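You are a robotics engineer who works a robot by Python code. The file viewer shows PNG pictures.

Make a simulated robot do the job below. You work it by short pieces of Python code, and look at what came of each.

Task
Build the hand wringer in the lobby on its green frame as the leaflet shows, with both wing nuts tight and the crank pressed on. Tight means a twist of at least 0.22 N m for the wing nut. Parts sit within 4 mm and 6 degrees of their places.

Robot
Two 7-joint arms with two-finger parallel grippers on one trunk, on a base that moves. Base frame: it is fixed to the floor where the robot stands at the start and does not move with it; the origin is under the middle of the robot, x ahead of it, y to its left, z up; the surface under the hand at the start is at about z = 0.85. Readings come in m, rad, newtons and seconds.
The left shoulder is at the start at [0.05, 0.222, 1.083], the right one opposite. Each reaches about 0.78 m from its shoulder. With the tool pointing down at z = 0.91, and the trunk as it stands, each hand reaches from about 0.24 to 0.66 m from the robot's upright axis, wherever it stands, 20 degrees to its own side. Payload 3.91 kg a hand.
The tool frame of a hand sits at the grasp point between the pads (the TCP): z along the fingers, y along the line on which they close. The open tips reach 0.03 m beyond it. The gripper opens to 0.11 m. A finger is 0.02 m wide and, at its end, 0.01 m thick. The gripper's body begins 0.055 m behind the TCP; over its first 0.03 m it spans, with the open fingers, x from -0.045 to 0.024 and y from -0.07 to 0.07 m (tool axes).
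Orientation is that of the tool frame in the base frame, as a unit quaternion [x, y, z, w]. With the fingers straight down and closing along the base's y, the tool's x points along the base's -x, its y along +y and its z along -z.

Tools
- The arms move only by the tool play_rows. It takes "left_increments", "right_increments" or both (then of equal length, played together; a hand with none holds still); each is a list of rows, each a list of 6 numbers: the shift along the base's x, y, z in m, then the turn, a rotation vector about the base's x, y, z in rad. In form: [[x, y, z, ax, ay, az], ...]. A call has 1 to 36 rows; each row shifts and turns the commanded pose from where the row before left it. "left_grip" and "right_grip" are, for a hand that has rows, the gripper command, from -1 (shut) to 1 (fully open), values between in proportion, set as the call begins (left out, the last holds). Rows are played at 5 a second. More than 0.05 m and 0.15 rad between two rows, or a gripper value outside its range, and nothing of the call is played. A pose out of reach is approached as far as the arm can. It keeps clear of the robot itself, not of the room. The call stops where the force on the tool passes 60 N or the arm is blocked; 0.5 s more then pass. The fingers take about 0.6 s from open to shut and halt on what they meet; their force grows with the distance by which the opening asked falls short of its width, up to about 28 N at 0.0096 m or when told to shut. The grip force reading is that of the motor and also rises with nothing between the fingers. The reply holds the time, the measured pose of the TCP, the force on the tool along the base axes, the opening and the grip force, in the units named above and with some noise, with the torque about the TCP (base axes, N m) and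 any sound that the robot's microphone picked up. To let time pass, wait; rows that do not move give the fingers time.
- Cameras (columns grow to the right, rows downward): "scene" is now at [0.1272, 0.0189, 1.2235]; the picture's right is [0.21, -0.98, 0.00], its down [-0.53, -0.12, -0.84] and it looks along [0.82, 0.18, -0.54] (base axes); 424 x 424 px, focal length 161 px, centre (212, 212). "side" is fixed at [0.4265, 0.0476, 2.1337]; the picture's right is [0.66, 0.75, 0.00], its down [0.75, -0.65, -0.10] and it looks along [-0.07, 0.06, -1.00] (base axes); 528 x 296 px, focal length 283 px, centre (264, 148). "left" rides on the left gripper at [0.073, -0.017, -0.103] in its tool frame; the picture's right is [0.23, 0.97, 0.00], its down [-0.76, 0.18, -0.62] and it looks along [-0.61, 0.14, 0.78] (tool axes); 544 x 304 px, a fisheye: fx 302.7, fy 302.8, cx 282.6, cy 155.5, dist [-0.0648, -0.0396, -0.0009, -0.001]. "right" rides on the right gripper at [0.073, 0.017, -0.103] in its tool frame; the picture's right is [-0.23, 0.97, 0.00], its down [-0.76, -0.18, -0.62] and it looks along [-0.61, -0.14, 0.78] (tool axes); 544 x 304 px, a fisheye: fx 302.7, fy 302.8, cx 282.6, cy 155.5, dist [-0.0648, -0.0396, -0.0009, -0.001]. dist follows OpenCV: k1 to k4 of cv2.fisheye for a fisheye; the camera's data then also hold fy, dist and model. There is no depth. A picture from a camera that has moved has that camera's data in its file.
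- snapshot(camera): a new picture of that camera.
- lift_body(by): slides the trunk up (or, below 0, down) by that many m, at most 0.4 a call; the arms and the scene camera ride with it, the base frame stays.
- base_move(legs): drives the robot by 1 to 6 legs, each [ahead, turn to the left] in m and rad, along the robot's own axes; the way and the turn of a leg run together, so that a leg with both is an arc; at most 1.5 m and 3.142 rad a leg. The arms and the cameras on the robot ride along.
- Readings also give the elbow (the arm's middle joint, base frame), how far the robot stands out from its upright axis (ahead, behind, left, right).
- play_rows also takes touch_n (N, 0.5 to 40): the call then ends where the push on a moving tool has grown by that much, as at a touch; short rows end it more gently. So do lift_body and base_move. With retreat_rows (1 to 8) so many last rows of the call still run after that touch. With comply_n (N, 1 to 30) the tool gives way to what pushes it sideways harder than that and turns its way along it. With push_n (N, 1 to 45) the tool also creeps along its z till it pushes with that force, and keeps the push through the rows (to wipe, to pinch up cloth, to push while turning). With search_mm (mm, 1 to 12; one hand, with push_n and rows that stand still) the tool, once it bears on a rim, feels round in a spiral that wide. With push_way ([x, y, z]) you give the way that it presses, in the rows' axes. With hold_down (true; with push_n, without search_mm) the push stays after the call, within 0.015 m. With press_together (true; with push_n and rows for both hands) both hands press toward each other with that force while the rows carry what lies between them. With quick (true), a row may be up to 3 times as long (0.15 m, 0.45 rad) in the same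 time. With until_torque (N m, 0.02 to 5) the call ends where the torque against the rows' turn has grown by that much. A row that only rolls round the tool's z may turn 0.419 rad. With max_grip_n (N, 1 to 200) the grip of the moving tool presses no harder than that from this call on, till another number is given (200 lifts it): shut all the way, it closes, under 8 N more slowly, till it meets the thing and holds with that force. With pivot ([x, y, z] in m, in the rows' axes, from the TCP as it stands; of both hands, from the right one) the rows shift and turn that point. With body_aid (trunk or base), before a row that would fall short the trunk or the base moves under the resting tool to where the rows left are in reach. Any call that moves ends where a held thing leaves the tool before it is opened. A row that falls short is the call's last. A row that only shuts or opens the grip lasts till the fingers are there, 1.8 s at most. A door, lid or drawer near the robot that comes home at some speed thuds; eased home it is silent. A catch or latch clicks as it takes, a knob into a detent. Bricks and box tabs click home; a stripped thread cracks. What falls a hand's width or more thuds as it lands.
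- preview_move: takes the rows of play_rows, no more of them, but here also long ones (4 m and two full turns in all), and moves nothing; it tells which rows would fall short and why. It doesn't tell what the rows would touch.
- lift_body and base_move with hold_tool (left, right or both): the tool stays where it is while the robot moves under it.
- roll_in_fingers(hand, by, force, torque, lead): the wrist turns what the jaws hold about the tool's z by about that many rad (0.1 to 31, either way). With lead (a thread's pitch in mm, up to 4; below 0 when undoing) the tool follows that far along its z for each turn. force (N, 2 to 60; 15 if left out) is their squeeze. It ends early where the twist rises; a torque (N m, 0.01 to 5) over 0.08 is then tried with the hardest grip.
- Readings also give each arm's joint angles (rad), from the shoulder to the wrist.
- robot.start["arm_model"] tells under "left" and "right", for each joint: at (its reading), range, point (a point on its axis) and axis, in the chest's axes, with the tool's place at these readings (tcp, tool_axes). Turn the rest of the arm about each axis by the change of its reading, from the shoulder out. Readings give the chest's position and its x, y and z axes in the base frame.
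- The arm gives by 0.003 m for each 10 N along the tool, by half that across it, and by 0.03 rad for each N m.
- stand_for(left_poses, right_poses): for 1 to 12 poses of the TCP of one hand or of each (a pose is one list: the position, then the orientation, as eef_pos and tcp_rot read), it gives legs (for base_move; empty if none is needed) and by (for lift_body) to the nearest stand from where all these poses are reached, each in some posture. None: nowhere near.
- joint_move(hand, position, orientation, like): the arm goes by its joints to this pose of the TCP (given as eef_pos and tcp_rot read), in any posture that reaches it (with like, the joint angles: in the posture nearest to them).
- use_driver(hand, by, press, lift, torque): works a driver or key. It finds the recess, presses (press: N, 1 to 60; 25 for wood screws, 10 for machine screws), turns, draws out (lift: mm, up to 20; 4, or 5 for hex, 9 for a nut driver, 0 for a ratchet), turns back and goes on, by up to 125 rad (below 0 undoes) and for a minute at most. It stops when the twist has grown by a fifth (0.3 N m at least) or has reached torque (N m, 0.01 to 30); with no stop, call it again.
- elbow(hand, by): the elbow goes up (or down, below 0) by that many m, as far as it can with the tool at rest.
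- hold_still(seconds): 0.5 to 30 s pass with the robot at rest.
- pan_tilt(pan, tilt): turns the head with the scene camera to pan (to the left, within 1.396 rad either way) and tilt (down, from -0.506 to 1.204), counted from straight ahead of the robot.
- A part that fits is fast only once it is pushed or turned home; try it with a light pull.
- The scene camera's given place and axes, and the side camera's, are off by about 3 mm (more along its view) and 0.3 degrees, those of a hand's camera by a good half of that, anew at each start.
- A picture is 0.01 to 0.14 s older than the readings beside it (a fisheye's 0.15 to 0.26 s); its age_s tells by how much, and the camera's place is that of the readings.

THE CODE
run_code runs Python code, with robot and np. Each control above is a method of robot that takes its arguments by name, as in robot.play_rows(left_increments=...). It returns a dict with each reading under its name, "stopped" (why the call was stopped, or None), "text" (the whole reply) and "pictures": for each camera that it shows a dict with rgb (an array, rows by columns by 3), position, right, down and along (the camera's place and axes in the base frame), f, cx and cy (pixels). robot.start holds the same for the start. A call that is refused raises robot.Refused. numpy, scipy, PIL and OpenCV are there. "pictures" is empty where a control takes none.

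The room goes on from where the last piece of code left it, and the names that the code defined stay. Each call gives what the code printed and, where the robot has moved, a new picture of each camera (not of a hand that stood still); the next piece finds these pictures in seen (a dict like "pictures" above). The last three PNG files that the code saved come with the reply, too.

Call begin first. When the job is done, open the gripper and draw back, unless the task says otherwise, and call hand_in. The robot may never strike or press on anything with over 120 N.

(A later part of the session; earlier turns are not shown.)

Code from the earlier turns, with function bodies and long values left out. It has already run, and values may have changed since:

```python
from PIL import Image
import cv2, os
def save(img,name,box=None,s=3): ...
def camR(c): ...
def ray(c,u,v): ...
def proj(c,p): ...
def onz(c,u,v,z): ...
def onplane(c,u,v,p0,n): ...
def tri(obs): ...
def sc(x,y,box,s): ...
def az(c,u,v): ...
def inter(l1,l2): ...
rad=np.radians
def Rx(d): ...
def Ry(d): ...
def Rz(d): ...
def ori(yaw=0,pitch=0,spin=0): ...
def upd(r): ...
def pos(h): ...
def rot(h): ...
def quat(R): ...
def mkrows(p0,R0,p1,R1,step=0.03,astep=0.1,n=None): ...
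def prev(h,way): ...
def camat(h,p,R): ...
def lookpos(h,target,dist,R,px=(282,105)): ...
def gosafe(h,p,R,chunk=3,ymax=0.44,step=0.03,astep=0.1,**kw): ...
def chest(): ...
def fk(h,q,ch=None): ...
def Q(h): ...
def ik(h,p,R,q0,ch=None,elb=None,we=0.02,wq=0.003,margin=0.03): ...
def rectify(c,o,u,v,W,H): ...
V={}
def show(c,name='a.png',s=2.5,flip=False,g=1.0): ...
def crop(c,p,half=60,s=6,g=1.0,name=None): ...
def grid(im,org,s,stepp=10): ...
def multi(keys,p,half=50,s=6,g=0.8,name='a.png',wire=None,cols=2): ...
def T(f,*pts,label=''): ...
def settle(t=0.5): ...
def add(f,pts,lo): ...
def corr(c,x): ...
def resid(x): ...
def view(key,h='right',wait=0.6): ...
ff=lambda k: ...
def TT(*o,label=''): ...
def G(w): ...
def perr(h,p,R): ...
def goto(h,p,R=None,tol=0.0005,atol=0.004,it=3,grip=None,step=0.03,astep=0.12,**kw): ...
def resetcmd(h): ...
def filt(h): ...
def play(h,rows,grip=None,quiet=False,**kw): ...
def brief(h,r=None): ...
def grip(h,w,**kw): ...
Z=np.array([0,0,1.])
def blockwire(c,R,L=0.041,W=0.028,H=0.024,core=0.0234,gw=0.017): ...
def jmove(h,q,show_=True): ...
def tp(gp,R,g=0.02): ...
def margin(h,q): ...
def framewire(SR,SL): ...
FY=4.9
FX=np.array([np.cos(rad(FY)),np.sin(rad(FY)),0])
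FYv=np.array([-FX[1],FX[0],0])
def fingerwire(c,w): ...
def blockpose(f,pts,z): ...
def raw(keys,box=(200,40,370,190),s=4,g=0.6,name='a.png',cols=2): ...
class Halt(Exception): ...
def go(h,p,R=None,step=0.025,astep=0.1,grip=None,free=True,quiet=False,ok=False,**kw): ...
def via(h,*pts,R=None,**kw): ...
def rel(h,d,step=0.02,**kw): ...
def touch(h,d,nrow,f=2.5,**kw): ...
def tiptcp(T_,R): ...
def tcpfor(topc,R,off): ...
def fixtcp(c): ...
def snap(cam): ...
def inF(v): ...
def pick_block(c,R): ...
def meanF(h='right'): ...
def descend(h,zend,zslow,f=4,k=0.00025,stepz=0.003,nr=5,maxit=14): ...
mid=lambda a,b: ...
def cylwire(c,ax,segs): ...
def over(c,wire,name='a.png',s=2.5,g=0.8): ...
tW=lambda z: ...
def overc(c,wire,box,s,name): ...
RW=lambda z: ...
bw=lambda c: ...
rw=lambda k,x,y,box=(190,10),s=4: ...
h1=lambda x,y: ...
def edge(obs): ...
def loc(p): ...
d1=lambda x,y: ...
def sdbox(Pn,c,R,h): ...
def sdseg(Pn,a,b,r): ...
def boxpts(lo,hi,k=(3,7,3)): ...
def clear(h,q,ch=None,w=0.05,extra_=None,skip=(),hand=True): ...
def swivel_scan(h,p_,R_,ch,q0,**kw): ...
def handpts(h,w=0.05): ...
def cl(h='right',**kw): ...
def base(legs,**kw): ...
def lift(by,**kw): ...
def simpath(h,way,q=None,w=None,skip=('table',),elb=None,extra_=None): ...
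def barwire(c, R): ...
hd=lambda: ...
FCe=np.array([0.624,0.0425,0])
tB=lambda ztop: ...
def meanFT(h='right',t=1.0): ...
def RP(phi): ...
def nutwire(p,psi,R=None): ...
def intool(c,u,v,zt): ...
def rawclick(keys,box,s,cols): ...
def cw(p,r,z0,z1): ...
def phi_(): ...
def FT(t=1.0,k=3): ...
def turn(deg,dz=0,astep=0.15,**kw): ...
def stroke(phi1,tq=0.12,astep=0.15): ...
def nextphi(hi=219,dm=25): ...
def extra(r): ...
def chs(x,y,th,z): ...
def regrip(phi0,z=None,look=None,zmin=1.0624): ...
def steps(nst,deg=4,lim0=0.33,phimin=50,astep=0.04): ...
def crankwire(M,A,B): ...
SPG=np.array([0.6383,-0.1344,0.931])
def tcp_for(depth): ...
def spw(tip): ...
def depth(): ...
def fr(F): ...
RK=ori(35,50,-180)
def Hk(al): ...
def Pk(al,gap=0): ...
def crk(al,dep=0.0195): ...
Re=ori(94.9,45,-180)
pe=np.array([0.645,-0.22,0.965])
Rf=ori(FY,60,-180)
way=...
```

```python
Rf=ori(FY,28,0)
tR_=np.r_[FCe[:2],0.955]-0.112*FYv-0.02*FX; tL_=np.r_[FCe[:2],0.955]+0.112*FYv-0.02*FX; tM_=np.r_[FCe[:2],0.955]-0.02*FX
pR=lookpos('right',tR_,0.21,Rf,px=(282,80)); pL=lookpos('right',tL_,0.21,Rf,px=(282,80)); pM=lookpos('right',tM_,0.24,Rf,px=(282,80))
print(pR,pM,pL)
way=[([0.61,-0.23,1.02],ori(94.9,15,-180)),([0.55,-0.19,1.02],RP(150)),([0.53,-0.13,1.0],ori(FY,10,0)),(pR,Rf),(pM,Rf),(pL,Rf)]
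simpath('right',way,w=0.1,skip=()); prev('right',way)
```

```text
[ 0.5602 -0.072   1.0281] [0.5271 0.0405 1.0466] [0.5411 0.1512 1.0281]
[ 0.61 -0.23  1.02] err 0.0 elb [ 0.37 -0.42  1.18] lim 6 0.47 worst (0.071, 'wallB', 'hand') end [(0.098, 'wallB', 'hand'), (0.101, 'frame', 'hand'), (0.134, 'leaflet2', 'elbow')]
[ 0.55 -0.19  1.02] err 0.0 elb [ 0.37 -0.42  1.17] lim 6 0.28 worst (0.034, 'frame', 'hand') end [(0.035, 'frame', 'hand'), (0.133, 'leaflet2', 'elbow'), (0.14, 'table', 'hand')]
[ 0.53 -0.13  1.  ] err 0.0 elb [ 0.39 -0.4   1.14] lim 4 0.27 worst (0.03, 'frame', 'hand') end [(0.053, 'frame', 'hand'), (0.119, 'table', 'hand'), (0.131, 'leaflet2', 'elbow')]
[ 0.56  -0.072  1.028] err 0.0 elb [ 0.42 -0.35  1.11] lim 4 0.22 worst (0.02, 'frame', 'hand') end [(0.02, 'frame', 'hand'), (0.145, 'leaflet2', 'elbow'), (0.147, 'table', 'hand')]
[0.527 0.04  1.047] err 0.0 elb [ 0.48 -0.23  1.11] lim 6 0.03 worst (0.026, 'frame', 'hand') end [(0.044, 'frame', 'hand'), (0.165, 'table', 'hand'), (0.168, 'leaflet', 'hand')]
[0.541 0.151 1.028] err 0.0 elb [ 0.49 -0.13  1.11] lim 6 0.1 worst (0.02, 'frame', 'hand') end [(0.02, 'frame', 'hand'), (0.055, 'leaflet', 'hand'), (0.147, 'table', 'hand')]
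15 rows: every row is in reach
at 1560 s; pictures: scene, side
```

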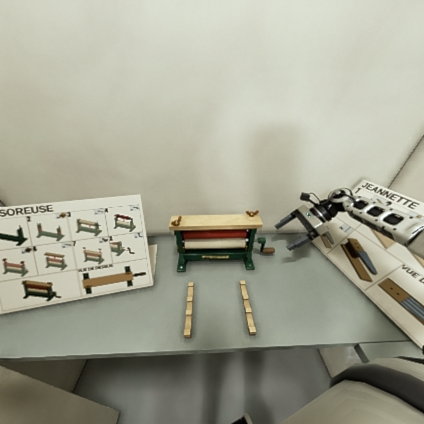

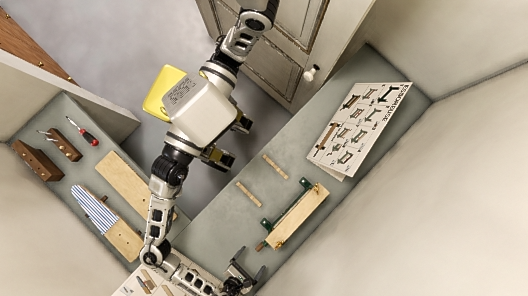

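```python
for p_,R_ in way[:3]:
    go('right',p_,R_,free=False,quiet=True); cl()
bk=-0.008*FX-0.008*Z
go('right',pR+bk,Rf); cl(); view('e2')
go('right',(pR+pL)/2+bk,Rf); cl(); view('e3')
go('right',pL+bk,Rf); cl(); view('e4')
for k,nm_ in zip(['e2','e3','e4'],'abc'): show(V[k],nm_+'.png',flip=True,g=0.65)
```

```text
clear [(0.097, 'wallB', 'hand'), (0.1, 'frame', 'hand'), (0.135, 'leaflet2', 'elbow')]
clear [(0.034, 'frame', 'hand'), (0.133, 'leaflet2', 'elbow'), (0.14, 'table', 'hand')]
clear [(0.052, 'frame', 'hand'), (0.119, 'table', 'hand'), (0.131, 'leaflet2', 'elbow')]
r t 1568.1 p [ 0.5503 -0.0715  1.0203] dcmd [-1.6  0.9  0.2] z [ 0.47   0.038 -0.882] y [-0.088  0.996 -0.003] F [0.2, 0.1, 0.0] T [-0.04, -0.03, 0.01] w 0.1002 0.1 elb [0.4213, -0.3534, 1.108] 
clear [(0.029, 'frame', 'hand'), (0.14, 'table', 'hand'), (0.143, 'leaflet2', 'elbow')]
r t 1570.6 p [0.5434 0.038  1.0186] dcmd [ 0.6 -0.7 -1.2] z [ 0.467  0.038 -0.884] y [-0.088  0.996 -0.003] F [0.0, 0.3, 0.0] T [-0.01, 0.01, 0.0] w 0.1002 0.0 elb [0.4797, -0.246, 1.117] 
clear [(0.029, 'frame', 'hand'), (0.138, 'table', 'hand'), (0.162, 'leaflet', 'hand')]
r t 1573.1 p [0.5344 0.1522 1.0213] dcmd [1.  1.3 1. ] z [ 0.469  0.039 -0.883] y [-0.084  0.996 -0.   ] F [-0.6, -0.2, 0.0] T [-0.01, 0.01, 0.02] w 0.1002 0.1 elb [0.5, -0.135, 1.1515] 
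clear [(0.026, 'frame', 'hand'), (0.053, 'leaflet', 'hand'), (0.138, 'table', 'hand')]
at 1574 s; pictures: scene, right, side, a.png, b.png, c.png
```

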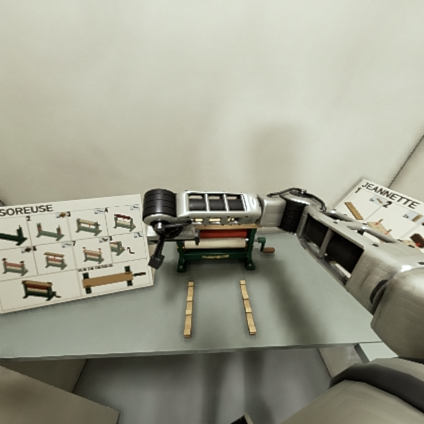

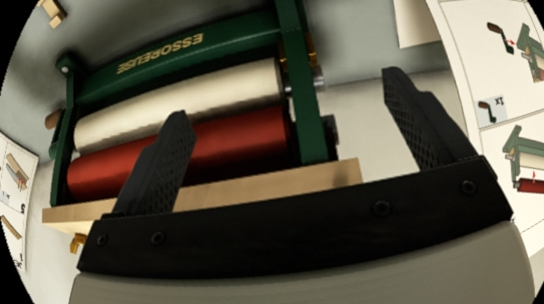

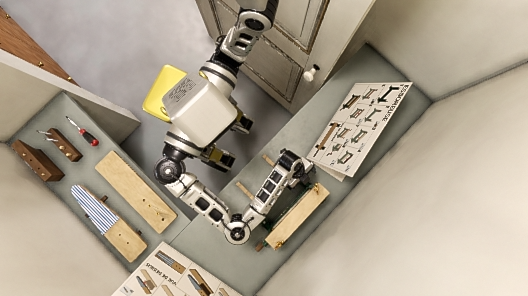

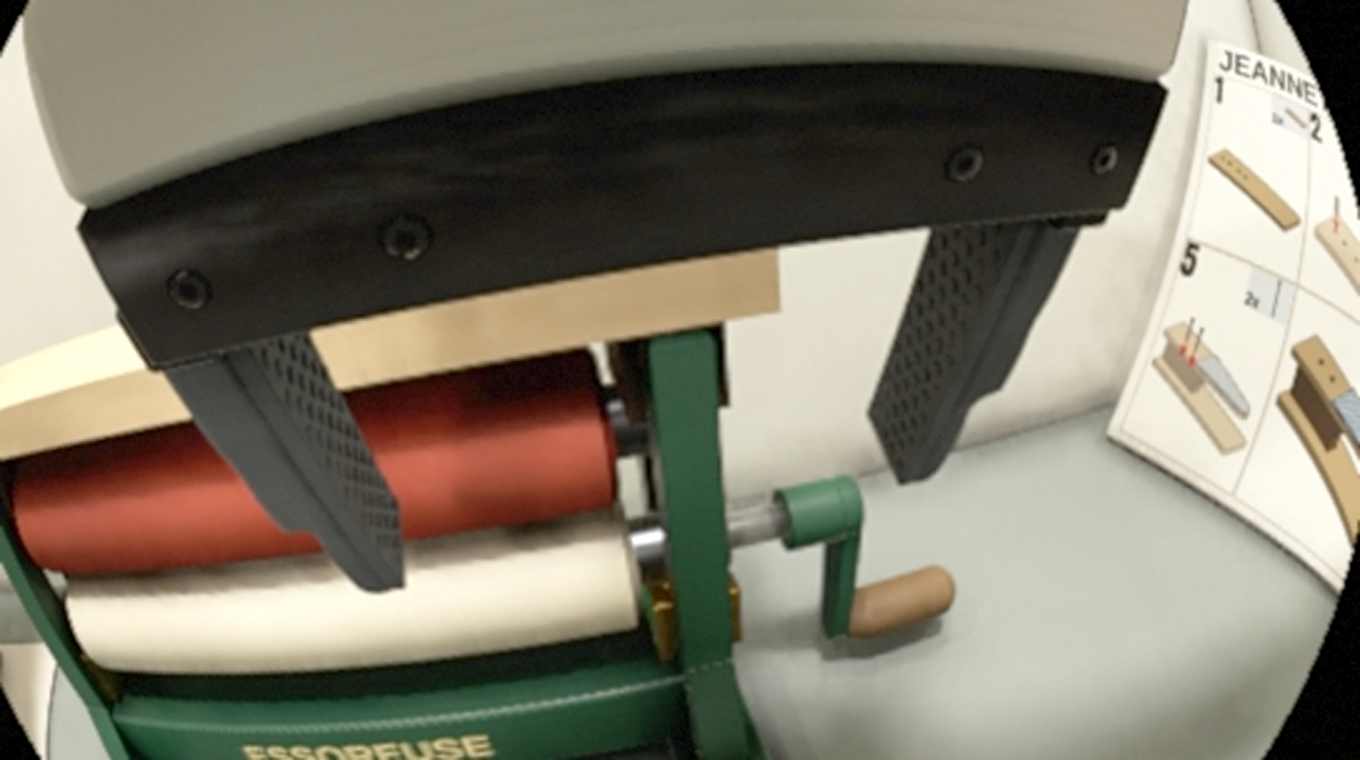

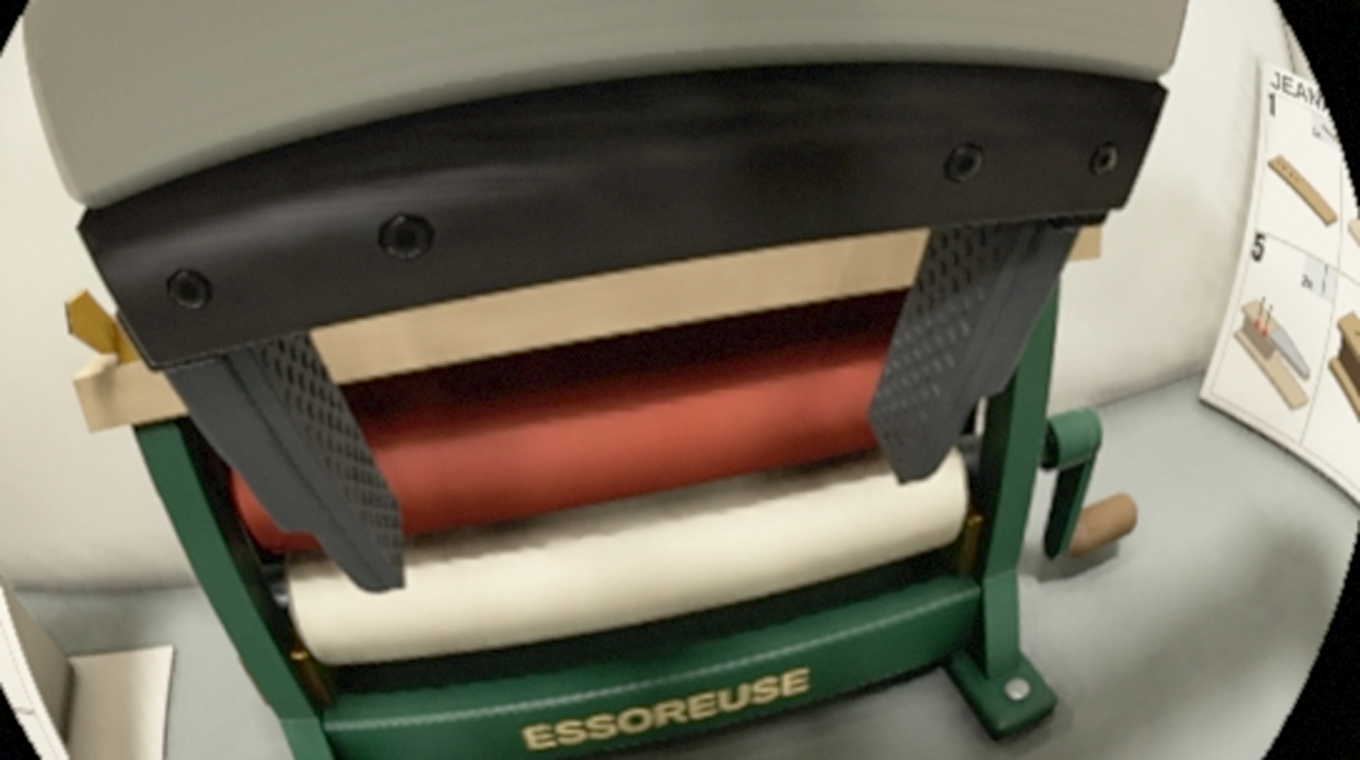

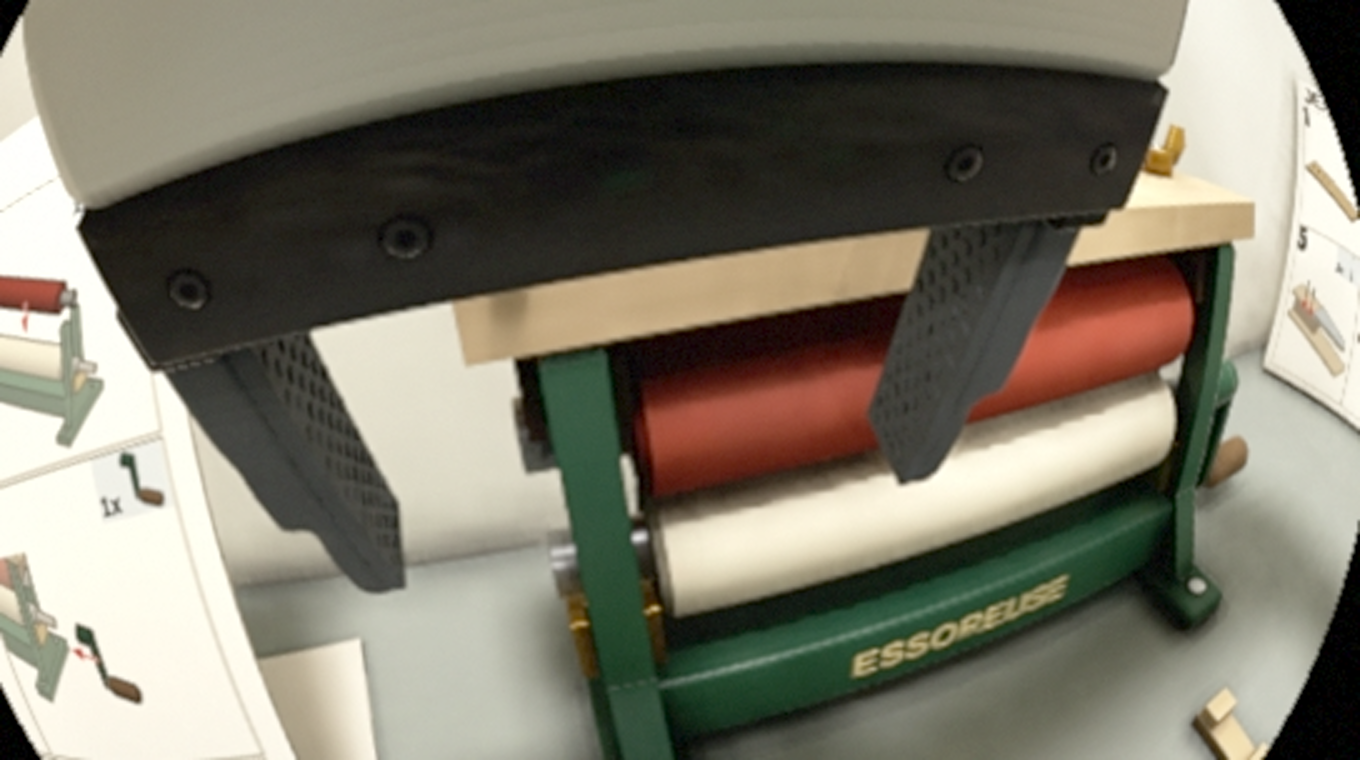

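```python
def panel(k,yc,dx=-0.02):
    o=np.r_[FCe[:2],0]+dx*FX+(yc+0.04)*FYv+1.03*Z
    im=rectify(V[k],o,-0.08*FYv,-0.14*Z,640,1120); im=(255*(im/255.)**0.5).astype(np.uint8).copy()
    for j in range(0,81,5):
        x=j*8; cv2.line(im,(x,0),(x,18 if j%10==0 else 9),(0,255,255),1)
        if j%10==0: cv2.putText(im,'%d'%round(1000*(yc+0.04)-j),(x+2,32),0,0.45,(0,255,255),1)
    for j in range(0,141,10): cv2.line(im,(0,j*8),(12,j*8),(0,255,255),1); cv2.putText(im,'%d'%(1030-j),(14,j*8+4),0,0.4,(0,255,255),1)
    return im
Image.fromarray(np.hstack([panel('e4',0.12),panel('e2',-0.12)])).save('a.png')
for k in ('e4','e2'): print(k,(V[k]['position']-np.r_[FCe[:2],0])@np.array([FX,FYv,Z]).T)
```

```text
e4 [-0.1909  0.1326  1.0758]
e2 [-0.1926 -0.0919  1.0751]
at 1574 s; pictures: a.png
```

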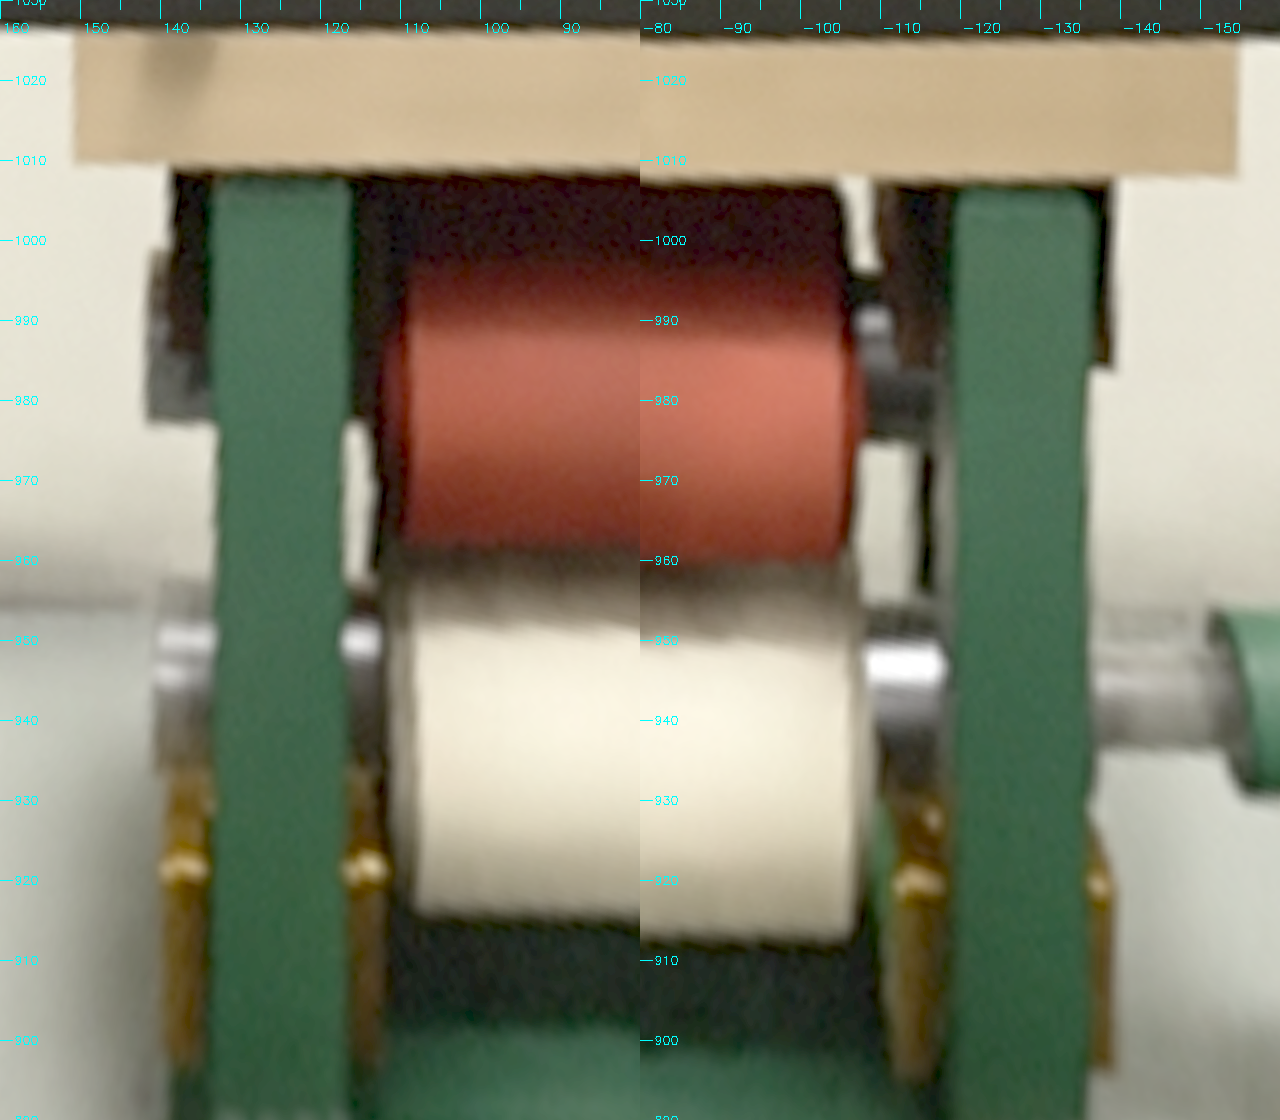

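```python
way=[([0.52,0.10,1.03],ori(FY,15,0)),([0.51,0.04,1.10],RP(170)),([0.52,-0.05,1.14],RP(100)),([0.493,-0.134,1.16],RP(30))]
simpath('right',way,w=0.1,skip=()); prev('right',way)
for p_,R_ in way:
    go('right',p_,R_,free=False,quiet=True); cl()
grip('right',0.11)
upd(robot.hold_still(seconds=3))
s1=robot.snapshot(camera='side')['pictures']['side']['rgb']; s0=robot.start['pictures']['side']['rgb']
Image.fromarray(np.vstack([cv2.resize(x,None,fx=2.6,fy=2.6,interpolation=cv2.INTER_CUBIC) for x in (s0,s1)])).save('a.png')
sc1=robot.snapshot(camera='scene')['pictures']['scene']; save(sc1,'b.png',box=(140,185,310,300),s=7)
```

```text
[0.52 0.1  1.03] err 0.0 elb [ 0.5  -0.18  1.15] lim 6 0.18 worst (0.038, 'frame', 'hand') end [(0.046, 'frame', 'hand'), (0.108, 'leaflet', 'hand'), (0.148, 'table', 'hand')]
[0.51 0.04 1.1 ] err 0.0 elb [ 0.5  -0.23  1.18] lim 6 0.03 worst (0.043, 'frame', 'hand') end [(0.065, 'frame', 'hand'), (0.184, 'wallB', 'wrist'), (0.187, 'leaflet', 'hand')]
[ 0.52 -0.05  1.14] err 0.0 elb [ 0.47 -0.31  1.21] lim 6 0.03 worst (0.065, 'frame', 'hand') end [(0.082, 'frame', 'hand'), (0.172, 'wallB', 'hand'), (0.22, 'leaflet2', 'elbow')]
[ 0.493 -0.134  1.16 ] err 0.0 elb [ 0.42 -0.38  1.23] lim 6 0.03 worst (0.085, 'frame', 'hand') end [(0.145, 'frame', 'hand'), (0.167, 'wallB', 'hand'), (0.18, 'leaflet2', 'elbow')]
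13 rows: every row is in reach
clear [(0.046, 'frame', 'hand'), (0.107, 'leaflet', 'hand'), (0.149, 'table', 'hand')]
clear [(0.063, 'frame', 'hand'), (0.183, 'wallB', 'wrist'), (0.186, 'leaflet', 'hand')]
clear [(0.082, 'frame', 'hand'), (0.171, 'wallB', 'hand'), (0.229, 'leaflet2', 'elbow')]
clear [(0.144, 'frame', 'hand'), (0.166, 'wallB', 'hand'), (0.183, 'leaflet2', 'elbow')]
r t 1583.4 p [ 0.4944 -0.1343  1.1607] dcmd [ 1.4 -0.3  0.7] z [ 0.004  0.001 -1.   ] y [ 0.5   -0.866  0.001] F [0.0, 0.7, 0.2] T [-0.02, -0.03, 0.01] w 0.1098 0.2 elb [0.411, -0.3878, 1.24]
at 1586 s; pictures: scene, right, side, a.png, b.png
```

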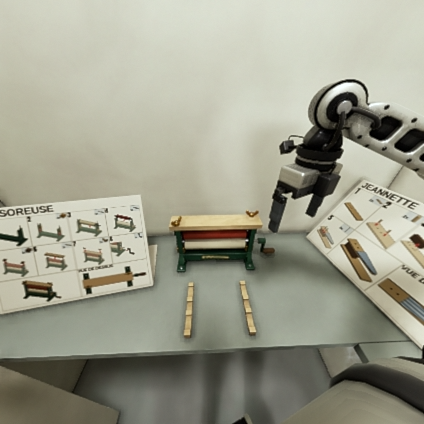

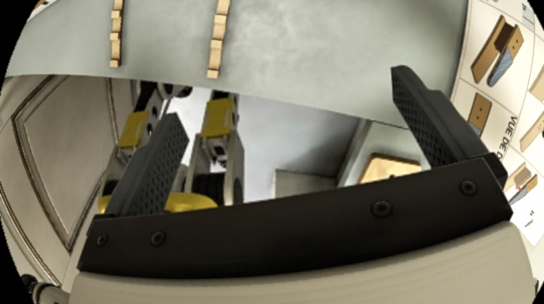

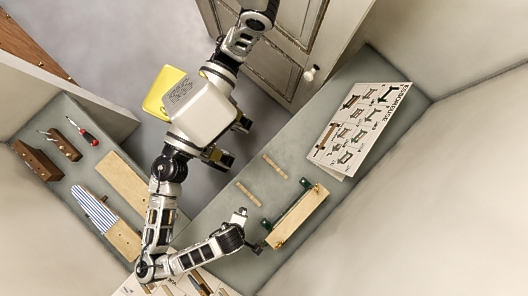

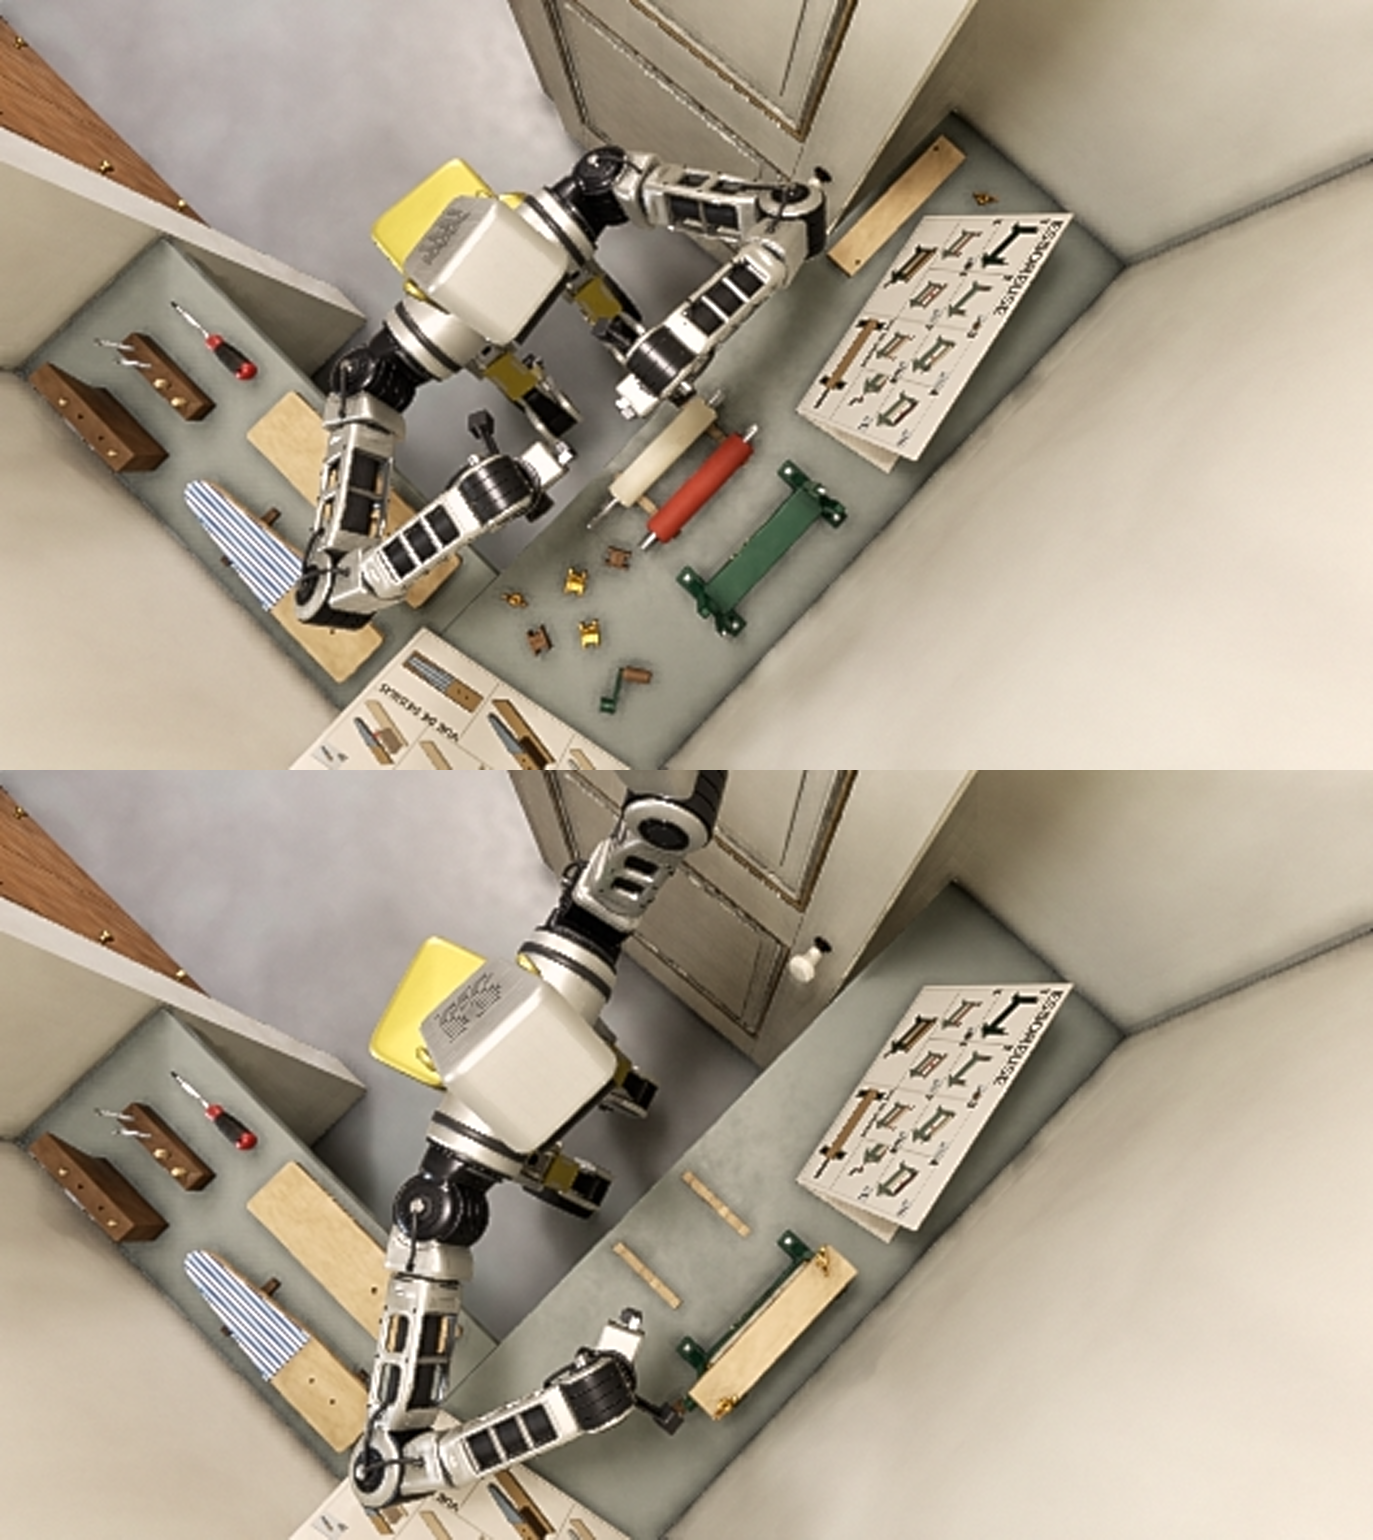

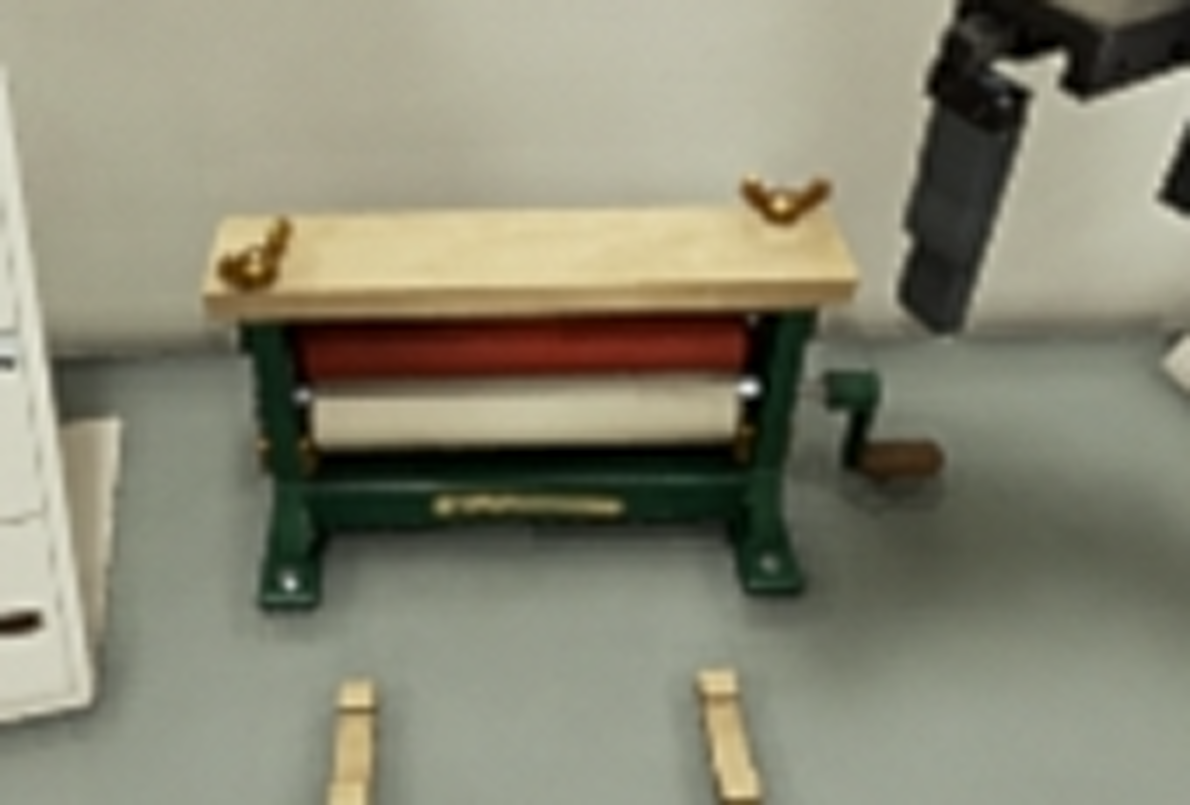

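Request:
hand_in()

```text
Handed in.
```

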